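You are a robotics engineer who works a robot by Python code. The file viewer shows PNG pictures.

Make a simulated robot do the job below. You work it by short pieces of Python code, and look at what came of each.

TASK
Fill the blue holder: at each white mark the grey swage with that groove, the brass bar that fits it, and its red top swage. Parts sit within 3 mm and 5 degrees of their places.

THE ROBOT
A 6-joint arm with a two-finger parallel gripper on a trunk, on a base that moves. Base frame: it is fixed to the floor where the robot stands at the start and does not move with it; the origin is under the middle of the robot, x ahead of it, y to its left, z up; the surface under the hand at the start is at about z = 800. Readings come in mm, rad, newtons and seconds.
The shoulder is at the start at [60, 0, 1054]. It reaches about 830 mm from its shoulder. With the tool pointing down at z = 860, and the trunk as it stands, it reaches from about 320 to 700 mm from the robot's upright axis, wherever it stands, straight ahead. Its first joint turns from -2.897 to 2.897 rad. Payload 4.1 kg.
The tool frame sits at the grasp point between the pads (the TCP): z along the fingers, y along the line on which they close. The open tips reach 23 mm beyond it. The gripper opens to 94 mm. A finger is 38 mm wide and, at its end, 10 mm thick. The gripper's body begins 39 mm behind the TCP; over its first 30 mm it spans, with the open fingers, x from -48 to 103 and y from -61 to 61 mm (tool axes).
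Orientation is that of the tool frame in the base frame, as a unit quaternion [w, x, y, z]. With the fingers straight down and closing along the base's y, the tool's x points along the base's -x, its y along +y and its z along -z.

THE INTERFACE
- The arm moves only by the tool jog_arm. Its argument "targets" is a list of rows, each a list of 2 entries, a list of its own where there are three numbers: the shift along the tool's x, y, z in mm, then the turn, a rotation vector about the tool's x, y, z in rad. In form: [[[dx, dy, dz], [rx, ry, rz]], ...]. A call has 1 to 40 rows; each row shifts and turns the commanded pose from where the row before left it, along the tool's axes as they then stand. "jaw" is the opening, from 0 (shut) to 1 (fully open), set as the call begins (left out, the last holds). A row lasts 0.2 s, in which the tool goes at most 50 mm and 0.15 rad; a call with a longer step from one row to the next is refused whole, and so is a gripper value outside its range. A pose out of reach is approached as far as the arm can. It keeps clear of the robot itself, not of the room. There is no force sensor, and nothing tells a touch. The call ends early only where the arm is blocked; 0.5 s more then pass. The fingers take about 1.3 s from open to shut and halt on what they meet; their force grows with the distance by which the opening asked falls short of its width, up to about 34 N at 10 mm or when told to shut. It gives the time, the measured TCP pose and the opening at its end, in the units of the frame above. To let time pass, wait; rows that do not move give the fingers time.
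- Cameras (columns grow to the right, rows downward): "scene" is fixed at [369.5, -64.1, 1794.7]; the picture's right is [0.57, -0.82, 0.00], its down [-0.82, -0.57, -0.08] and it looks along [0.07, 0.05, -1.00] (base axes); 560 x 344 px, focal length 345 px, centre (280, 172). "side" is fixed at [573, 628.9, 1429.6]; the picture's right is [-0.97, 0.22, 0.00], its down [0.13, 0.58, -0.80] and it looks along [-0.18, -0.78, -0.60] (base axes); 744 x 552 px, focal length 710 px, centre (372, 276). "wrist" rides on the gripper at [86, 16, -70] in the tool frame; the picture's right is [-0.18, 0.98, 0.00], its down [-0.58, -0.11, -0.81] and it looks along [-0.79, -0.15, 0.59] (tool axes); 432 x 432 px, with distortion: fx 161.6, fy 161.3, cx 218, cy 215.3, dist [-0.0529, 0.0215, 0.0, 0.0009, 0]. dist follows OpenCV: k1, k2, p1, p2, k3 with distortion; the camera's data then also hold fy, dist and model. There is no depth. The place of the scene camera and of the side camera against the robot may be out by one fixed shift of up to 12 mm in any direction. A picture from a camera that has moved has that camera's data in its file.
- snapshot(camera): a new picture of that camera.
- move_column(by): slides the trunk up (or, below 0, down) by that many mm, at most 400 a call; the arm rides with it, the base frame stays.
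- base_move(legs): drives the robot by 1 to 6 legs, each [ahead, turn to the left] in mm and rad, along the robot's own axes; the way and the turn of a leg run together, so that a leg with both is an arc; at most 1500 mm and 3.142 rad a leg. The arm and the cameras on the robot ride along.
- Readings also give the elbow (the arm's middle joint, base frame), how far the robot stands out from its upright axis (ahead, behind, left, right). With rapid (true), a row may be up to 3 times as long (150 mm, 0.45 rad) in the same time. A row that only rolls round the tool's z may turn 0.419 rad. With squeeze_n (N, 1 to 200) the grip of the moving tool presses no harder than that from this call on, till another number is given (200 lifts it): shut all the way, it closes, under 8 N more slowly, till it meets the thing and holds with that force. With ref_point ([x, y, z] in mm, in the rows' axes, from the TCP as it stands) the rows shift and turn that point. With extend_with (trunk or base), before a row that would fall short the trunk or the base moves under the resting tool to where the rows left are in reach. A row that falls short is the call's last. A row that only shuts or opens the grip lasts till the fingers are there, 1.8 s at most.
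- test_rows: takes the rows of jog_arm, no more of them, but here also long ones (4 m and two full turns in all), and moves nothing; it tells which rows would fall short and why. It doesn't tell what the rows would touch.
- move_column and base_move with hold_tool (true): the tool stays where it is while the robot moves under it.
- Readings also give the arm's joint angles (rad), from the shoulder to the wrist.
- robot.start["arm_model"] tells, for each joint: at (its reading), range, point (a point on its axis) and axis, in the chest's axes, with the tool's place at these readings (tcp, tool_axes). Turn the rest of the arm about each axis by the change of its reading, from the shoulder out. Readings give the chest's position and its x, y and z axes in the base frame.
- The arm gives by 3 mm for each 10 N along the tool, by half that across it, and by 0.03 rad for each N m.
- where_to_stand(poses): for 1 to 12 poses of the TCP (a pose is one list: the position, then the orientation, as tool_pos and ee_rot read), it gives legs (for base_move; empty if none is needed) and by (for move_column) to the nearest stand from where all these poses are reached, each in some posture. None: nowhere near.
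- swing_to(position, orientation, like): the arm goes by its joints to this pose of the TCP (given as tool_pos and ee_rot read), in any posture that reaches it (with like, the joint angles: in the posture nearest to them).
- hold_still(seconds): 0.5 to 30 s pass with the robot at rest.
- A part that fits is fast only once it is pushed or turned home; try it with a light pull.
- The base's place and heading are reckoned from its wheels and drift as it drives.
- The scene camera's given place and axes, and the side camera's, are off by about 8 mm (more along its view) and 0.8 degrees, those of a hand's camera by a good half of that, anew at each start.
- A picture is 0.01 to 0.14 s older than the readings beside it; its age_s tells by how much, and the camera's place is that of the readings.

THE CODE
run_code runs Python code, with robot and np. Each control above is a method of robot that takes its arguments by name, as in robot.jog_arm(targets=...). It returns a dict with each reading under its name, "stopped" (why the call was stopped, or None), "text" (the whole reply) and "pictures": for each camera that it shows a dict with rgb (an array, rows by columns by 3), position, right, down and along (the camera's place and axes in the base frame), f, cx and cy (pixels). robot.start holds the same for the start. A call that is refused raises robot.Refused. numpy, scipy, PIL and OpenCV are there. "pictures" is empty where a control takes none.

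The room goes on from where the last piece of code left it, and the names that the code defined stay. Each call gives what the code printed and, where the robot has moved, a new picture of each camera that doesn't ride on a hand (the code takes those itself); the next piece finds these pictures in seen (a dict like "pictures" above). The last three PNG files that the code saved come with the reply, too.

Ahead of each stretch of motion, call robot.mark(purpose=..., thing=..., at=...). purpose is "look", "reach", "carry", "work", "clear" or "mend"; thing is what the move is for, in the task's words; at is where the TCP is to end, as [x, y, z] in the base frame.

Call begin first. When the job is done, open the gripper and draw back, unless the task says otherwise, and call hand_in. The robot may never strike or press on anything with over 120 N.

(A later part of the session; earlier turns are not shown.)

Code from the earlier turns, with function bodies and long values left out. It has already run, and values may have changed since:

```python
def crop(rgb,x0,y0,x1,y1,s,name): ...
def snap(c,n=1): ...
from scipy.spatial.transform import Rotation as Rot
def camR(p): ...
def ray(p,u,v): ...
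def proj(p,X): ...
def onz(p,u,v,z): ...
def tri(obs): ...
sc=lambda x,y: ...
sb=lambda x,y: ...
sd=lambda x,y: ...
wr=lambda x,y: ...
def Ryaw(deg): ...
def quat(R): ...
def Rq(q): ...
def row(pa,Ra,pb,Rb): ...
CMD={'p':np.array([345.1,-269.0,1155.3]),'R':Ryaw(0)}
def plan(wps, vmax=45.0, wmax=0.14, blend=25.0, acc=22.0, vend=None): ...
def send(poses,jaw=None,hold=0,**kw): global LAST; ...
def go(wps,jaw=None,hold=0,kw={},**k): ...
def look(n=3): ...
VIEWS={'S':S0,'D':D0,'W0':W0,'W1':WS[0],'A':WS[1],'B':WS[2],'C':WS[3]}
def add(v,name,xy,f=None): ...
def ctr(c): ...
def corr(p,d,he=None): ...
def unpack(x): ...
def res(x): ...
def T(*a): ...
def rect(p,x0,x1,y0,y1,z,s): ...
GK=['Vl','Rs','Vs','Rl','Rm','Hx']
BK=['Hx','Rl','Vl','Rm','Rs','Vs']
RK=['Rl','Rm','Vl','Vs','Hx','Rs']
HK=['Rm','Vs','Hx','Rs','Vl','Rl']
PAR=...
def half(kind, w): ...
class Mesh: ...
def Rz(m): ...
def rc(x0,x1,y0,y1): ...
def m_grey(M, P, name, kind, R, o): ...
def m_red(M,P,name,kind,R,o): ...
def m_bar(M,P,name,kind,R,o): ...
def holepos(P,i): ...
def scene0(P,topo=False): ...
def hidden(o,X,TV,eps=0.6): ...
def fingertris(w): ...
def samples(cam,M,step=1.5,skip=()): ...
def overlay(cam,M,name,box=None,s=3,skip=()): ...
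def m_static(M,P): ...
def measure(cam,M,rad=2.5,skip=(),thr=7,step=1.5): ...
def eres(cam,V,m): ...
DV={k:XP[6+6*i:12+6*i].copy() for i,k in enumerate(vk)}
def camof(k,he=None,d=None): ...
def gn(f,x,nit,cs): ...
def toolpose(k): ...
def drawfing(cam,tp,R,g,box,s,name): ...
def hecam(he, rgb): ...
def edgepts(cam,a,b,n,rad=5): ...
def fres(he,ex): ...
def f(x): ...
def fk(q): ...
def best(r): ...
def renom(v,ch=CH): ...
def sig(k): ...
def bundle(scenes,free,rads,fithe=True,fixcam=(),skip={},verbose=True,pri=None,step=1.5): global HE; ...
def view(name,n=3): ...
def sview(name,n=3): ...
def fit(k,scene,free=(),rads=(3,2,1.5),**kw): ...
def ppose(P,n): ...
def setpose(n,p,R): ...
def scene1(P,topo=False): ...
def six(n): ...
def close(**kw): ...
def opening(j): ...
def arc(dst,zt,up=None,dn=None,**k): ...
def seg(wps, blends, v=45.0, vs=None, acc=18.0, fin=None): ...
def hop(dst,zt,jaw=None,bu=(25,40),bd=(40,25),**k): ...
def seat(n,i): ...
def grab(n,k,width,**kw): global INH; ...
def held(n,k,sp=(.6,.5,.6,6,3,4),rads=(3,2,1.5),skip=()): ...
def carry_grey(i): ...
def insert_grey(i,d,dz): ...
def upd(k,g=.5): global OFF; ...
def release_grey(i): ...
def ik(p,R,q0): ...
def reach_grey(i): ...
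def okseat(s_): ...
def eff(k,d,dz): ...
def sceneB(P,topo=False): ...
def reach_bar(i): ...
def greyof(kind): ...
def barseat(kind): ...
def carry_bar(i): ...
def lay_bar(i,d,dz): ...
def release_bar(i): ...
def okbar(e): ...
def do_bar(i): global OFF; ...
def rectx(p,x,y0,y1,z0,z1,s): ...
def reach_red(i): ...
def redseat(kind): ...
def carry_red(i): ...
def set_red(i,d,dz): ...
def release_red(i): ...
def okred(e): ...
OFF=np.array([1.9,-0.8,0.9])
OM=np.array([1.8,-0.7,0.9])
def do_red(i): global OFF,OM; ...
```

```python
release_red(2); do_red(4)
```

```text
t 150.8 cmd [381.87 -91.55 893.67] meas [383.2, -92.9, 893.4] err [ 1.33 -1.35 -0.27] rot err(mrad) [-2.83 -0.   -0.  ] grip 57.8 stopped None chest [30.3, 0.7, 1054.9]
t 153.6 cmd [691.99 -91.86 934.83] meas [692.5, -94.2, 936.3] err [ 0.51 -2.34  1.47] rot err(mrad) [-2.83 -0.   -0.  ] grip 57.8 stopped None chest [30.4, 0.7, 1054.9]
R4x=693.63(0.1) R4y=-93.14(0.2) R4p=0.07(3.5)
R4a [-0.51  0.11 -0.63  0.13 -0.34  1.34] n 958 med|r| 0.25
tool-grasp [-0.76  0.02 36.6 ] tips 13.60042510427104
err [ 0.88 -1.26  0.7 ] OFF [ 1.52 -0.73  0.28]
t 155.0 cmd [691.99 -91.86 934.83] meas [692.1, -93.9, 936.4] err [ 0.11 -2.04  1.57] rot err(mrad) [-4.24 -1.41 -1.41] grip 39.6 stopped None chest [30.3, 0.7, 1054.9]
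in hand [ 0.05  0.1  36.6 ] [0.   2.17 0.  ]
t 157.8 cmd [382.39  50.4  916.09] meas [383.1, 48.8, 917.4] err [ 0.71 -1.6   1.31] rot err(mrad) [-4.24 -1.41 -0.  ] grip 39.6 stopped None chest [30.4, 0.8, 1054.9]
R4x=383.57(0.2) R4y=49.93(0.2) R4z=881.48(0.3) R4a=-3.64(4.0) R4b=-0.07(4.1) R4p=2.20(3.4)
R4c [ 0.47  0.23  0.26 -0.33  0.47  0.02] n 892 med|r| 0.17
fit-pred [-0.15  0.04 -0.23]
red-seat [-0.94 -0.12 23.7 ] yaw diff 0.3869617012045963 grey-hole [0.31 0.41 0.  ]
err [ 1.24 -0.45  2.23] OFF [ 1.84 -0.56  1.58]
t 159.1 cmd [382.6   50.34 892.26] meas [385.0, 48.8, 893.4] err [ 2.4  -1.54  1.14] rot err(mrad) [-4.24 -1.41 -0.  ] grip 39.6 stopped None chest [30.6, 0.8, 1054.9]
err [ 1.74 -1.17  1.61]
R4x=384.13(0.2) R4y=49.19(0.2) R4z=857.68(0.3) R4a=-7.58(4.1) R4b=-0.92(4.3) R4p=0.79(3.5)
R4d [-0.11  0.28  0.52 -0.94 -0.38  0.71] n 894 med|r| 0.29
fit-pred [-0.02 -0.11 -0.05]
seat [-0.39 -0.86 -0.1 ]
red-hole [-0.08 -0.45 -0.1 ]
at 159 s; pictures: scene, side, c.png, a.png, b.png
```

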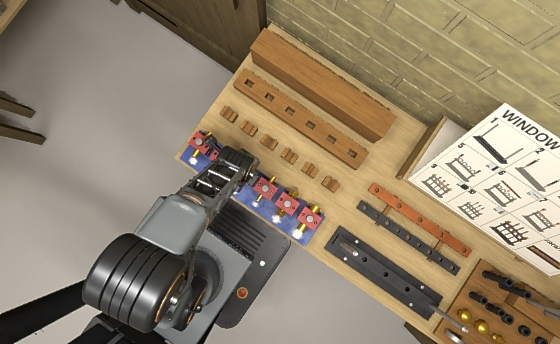

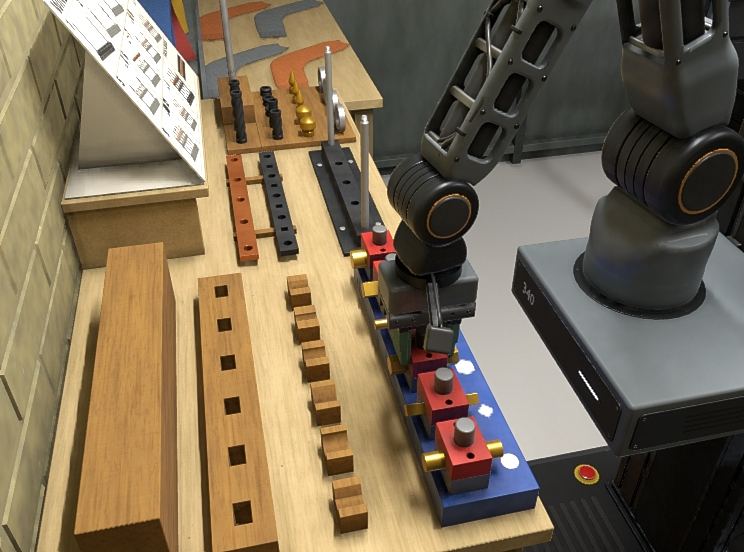

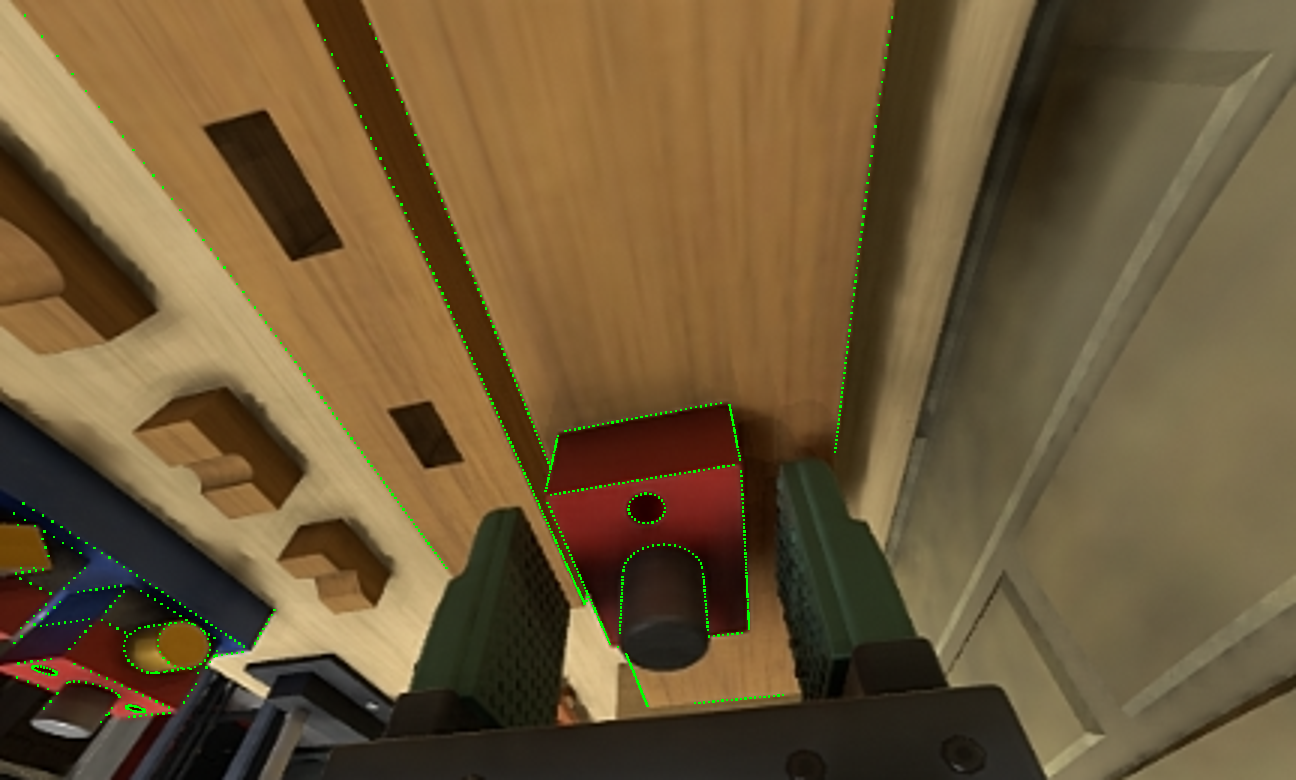

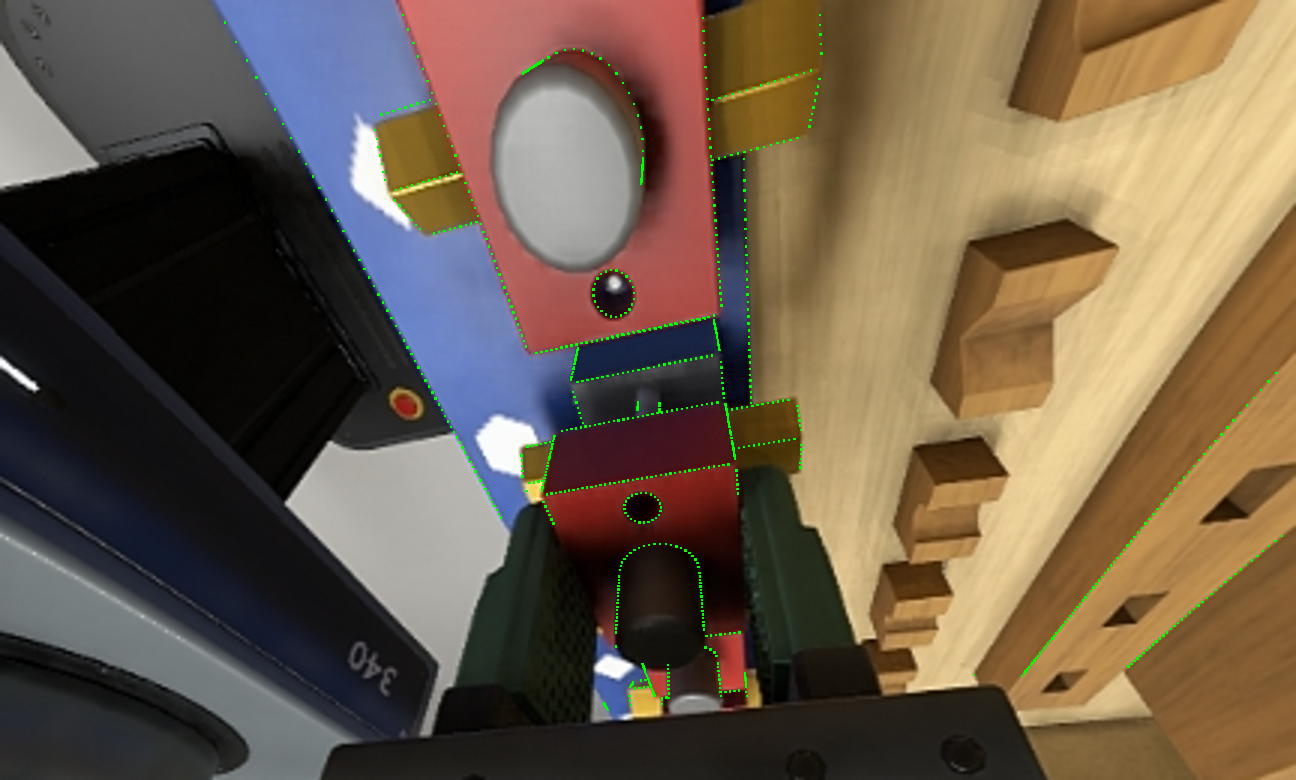

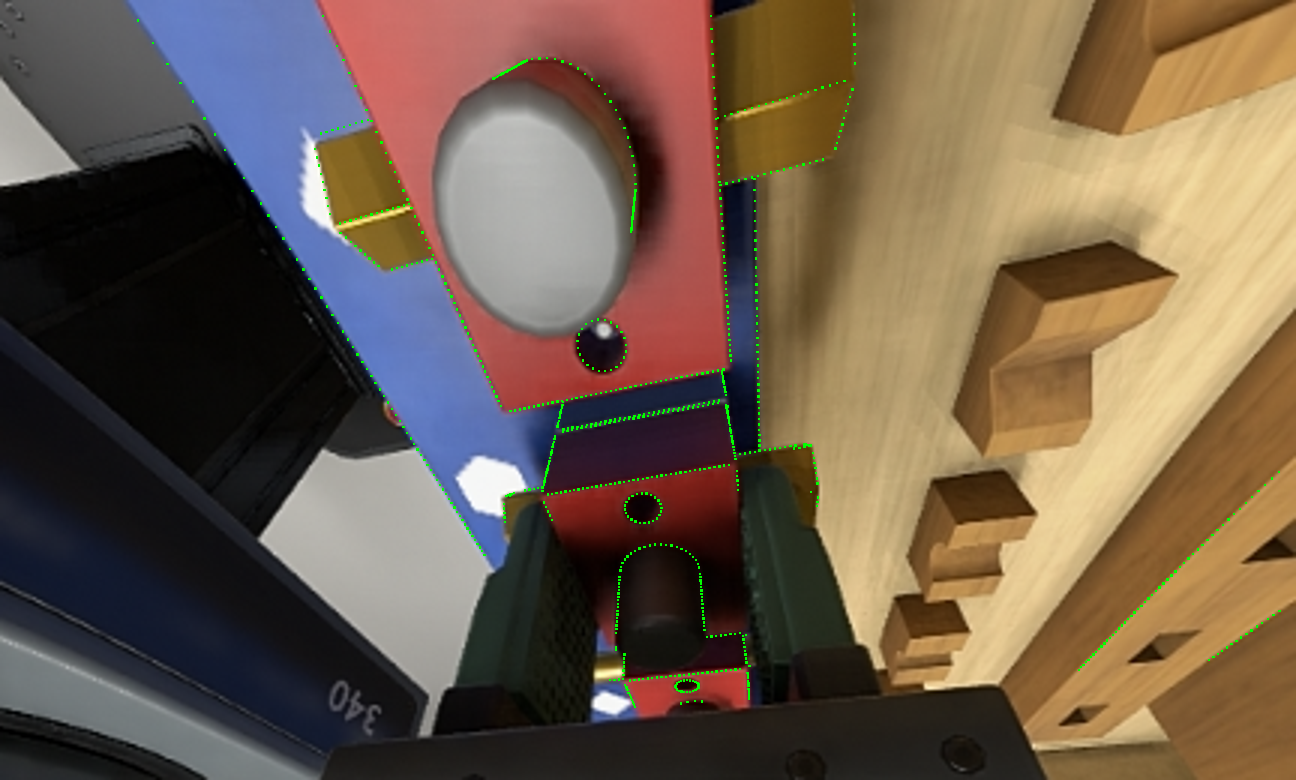

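```python
n='R4'; o,R=ppose(PAR,n); t=redseat(RK[4])
robot.mark(purpose="clear",thing="red top swage with the hexagon groove",at=[350,-265,1150])
opening(0.62); setpose(n,np.r_[o[:2],t[2]],Rz(PAR[n+'p']))
c=CMD['p'].copy()
r=send(seg([np.r_[c[:2],1010],[375,-130,1130],[350,-265,1150]],[(70,70),60]),jaw=1.0)
VIEWS['DF']=snap('side',6); DV['DF']=DV['D'].copy(); VIEWS['SF']=snap('scene',6); DV['SF']=DV['S'].copy()
PARL=dict(PAR)
names_=[f'{c}{i}' for c in 'GBR' for i in range(6)]
fr=[n+a for n in names_ for a in 'xyzp']+[f'R{i}{a}' for i in range(6) for a in 'ab']
ms=bundle({'DF':scene1,'SF':scene1},fr,[2.5,1.5,1.5],fithe=False,verbose=False,pri={k:(PAR[k],15. if k[-1] in 'pab' else 1.5) for k in fr})
for hi,k in enumerate(HK):
    h=holepos(PAR,hi); out=[]
    for n,dz in((f'G{GK.index(k)}',0),(f'B{BK.index(k)}',23.4),(f'R{RK.index(k)}',23.9)):
        o,R=ppose(PAR,n); out.append(f"{n} {o-h-[0,0,dz]} {np.degrees(np.linalg.norm(Rot.from_matrix(R).as_rotvec())):.1f}deg")
    print(k,' | '.join(out))
overlay(camof('DF'),scene1(PAR,True),'a.png',box=(330,205,560,540),s=4)
crop(VIEWS['DF']['rgb'],330,205,560,540,4,'b.png'); crop(VIEWS['SF']['rgb'],170,115,335,255,7,'c.png')
```

```text
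t 159.9 cmd [382.6   50.34 892.26] meas [384.7, 48.9, 893.6] err [ 2.1  -1.44  1.34] rot err(mrad) [-4.24 -1.41 -0.  ] grip 58.0 stopped None chest [30.3, 0.8, 1055.0]
t 163.3 cmd [ 350. -265. 1150.] meas [351.3, -267.1, 1152.3] err [ 1.3 -2.1  2.3] rot err(mrad) [-2.83 -0.   -0.  ] grip 93.8 stopped None chest [30.3, 0.6, 1054.9]
Rm G4 [ 0.23 -0.59  0.2 ] 0.0deg | B3 [-0.19 -0.42  0.04] 0.0deg | R1 [ 0.86 -0.1  -0.06] 0.5deg
Vs G2 [-0.37  0.46  0.32] 0.2deg | B5 [-0.46  0.54  0.47] 0.0deg | R3 [-0.38  0.63  0.07] 0.4deg
Hx G5 [0.19 0.29 0.24] 0.2deg | B0 [-0.29  0.68 -0.11] 0.0deg | R4 [-0.54  0.21  0.18] 0.4deg
Rs G1 [-0.32 -0.4   0.19] 0.2deg | B4 [ 0.02  0.14 -0.75] 0.0deg | R5 [-0.47 -0.72  0.58] 0.4deg
Vl G0 [-0.52 -1.01  0.51] 0.3deg | B2 [-0.75 -0.23  0.09] 0.2deg | R2 [-0.33 -0.52 -0.18] 0.4deg
Rl G3 [-0.03 -0.98 -0.3 ] 0.1deg | B1 [-0.32  0.56  0.04] 0.0deg | R0 [ 0.67  0.49 -0.48] 0.6deg
at 163 s; pictures: scene, side, a.png, b.png, c.png
```

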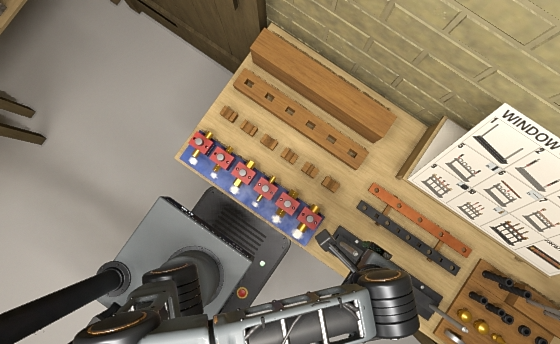

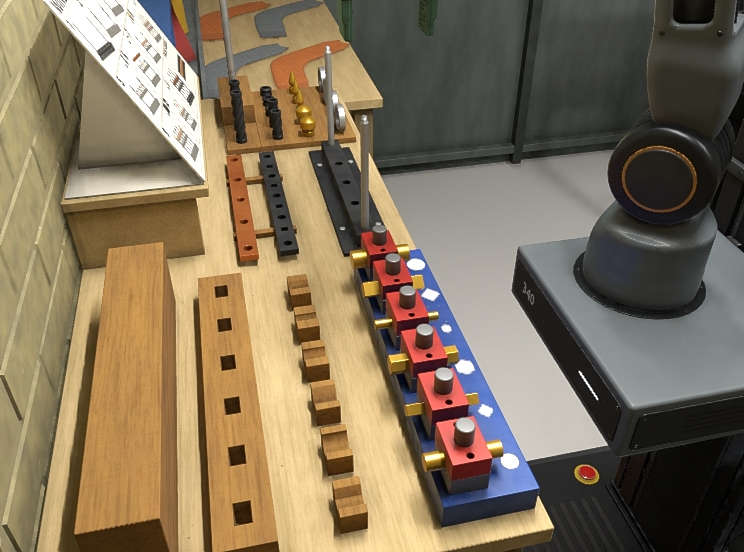

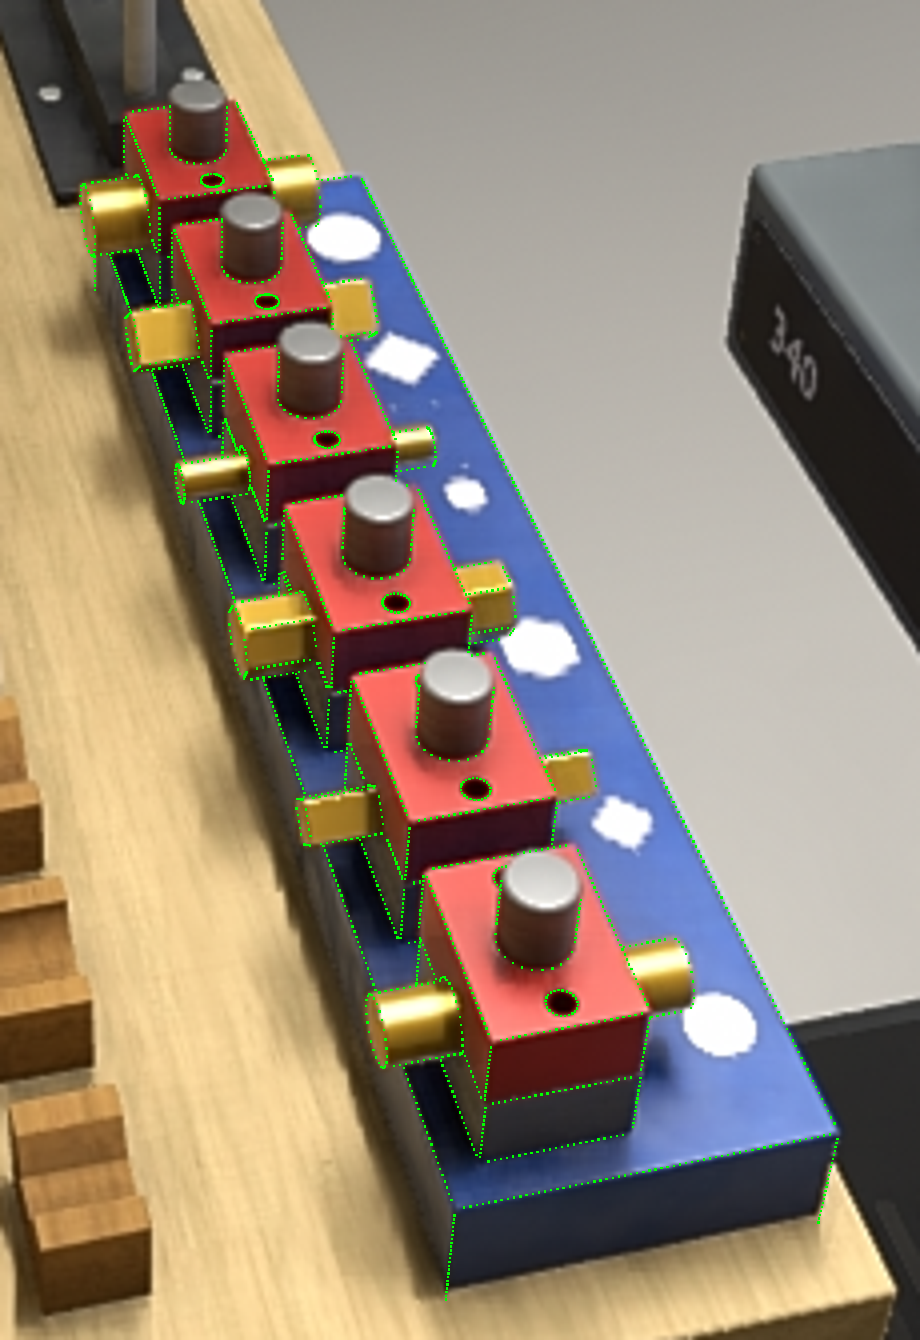

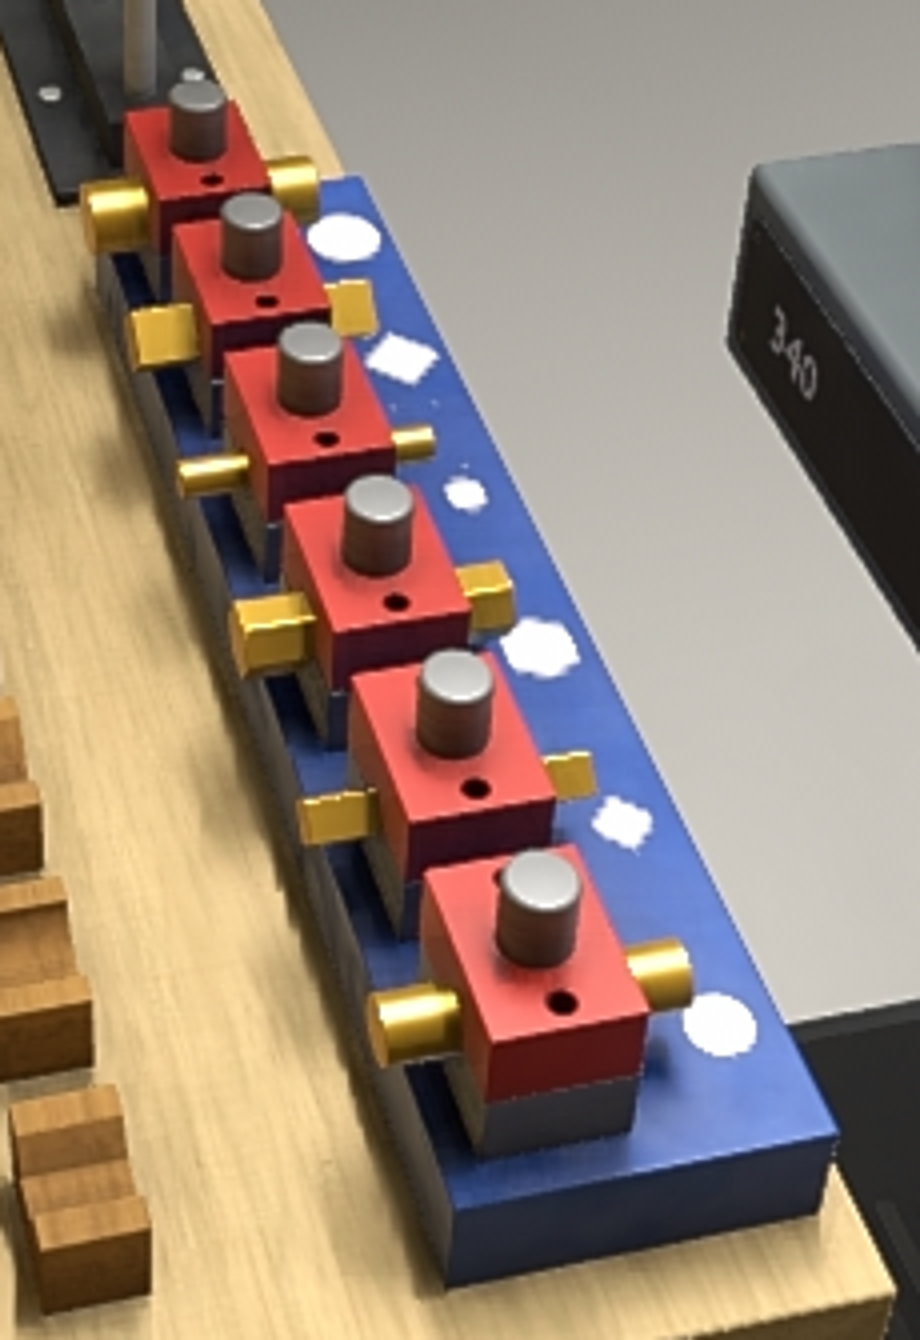

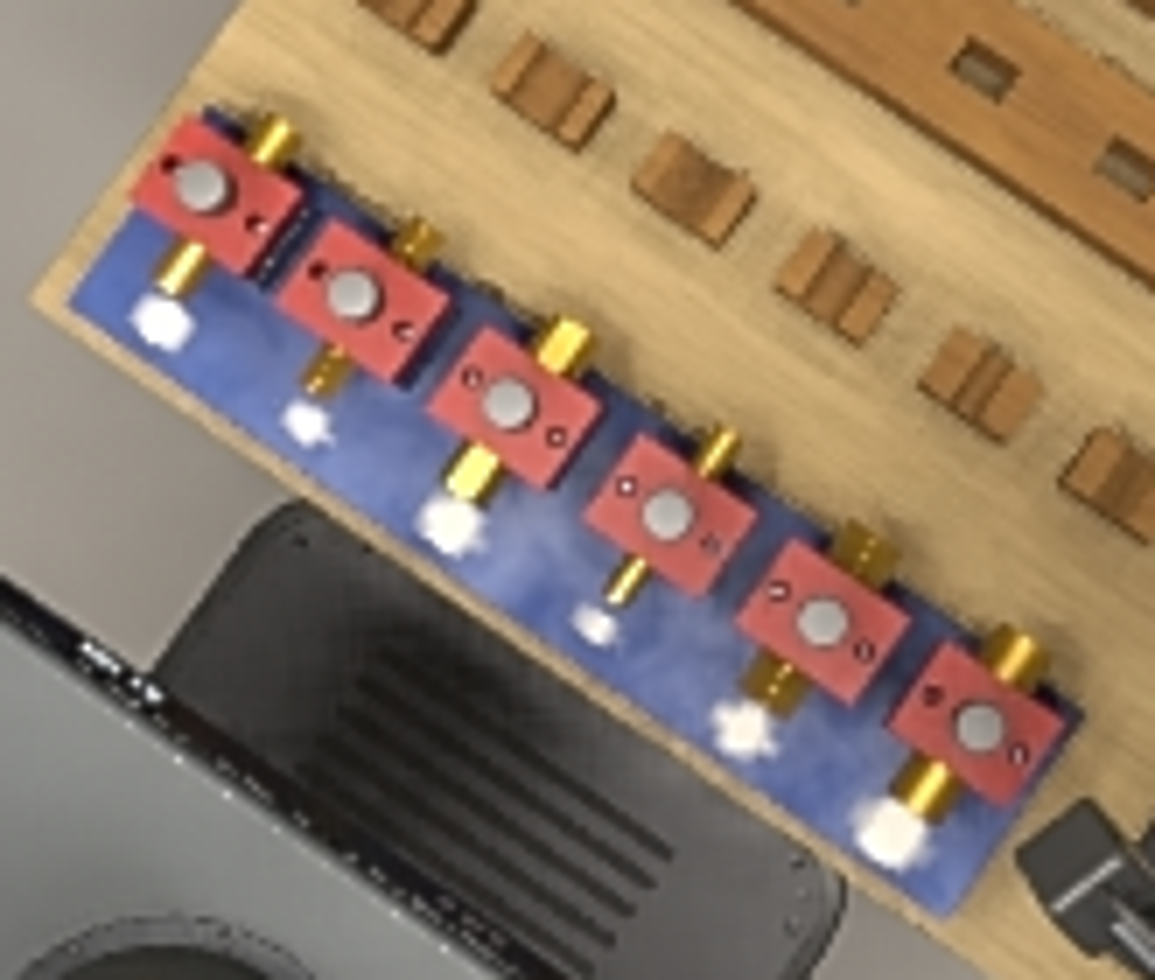

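Request:
hand_in()

```text
Handed in.
```

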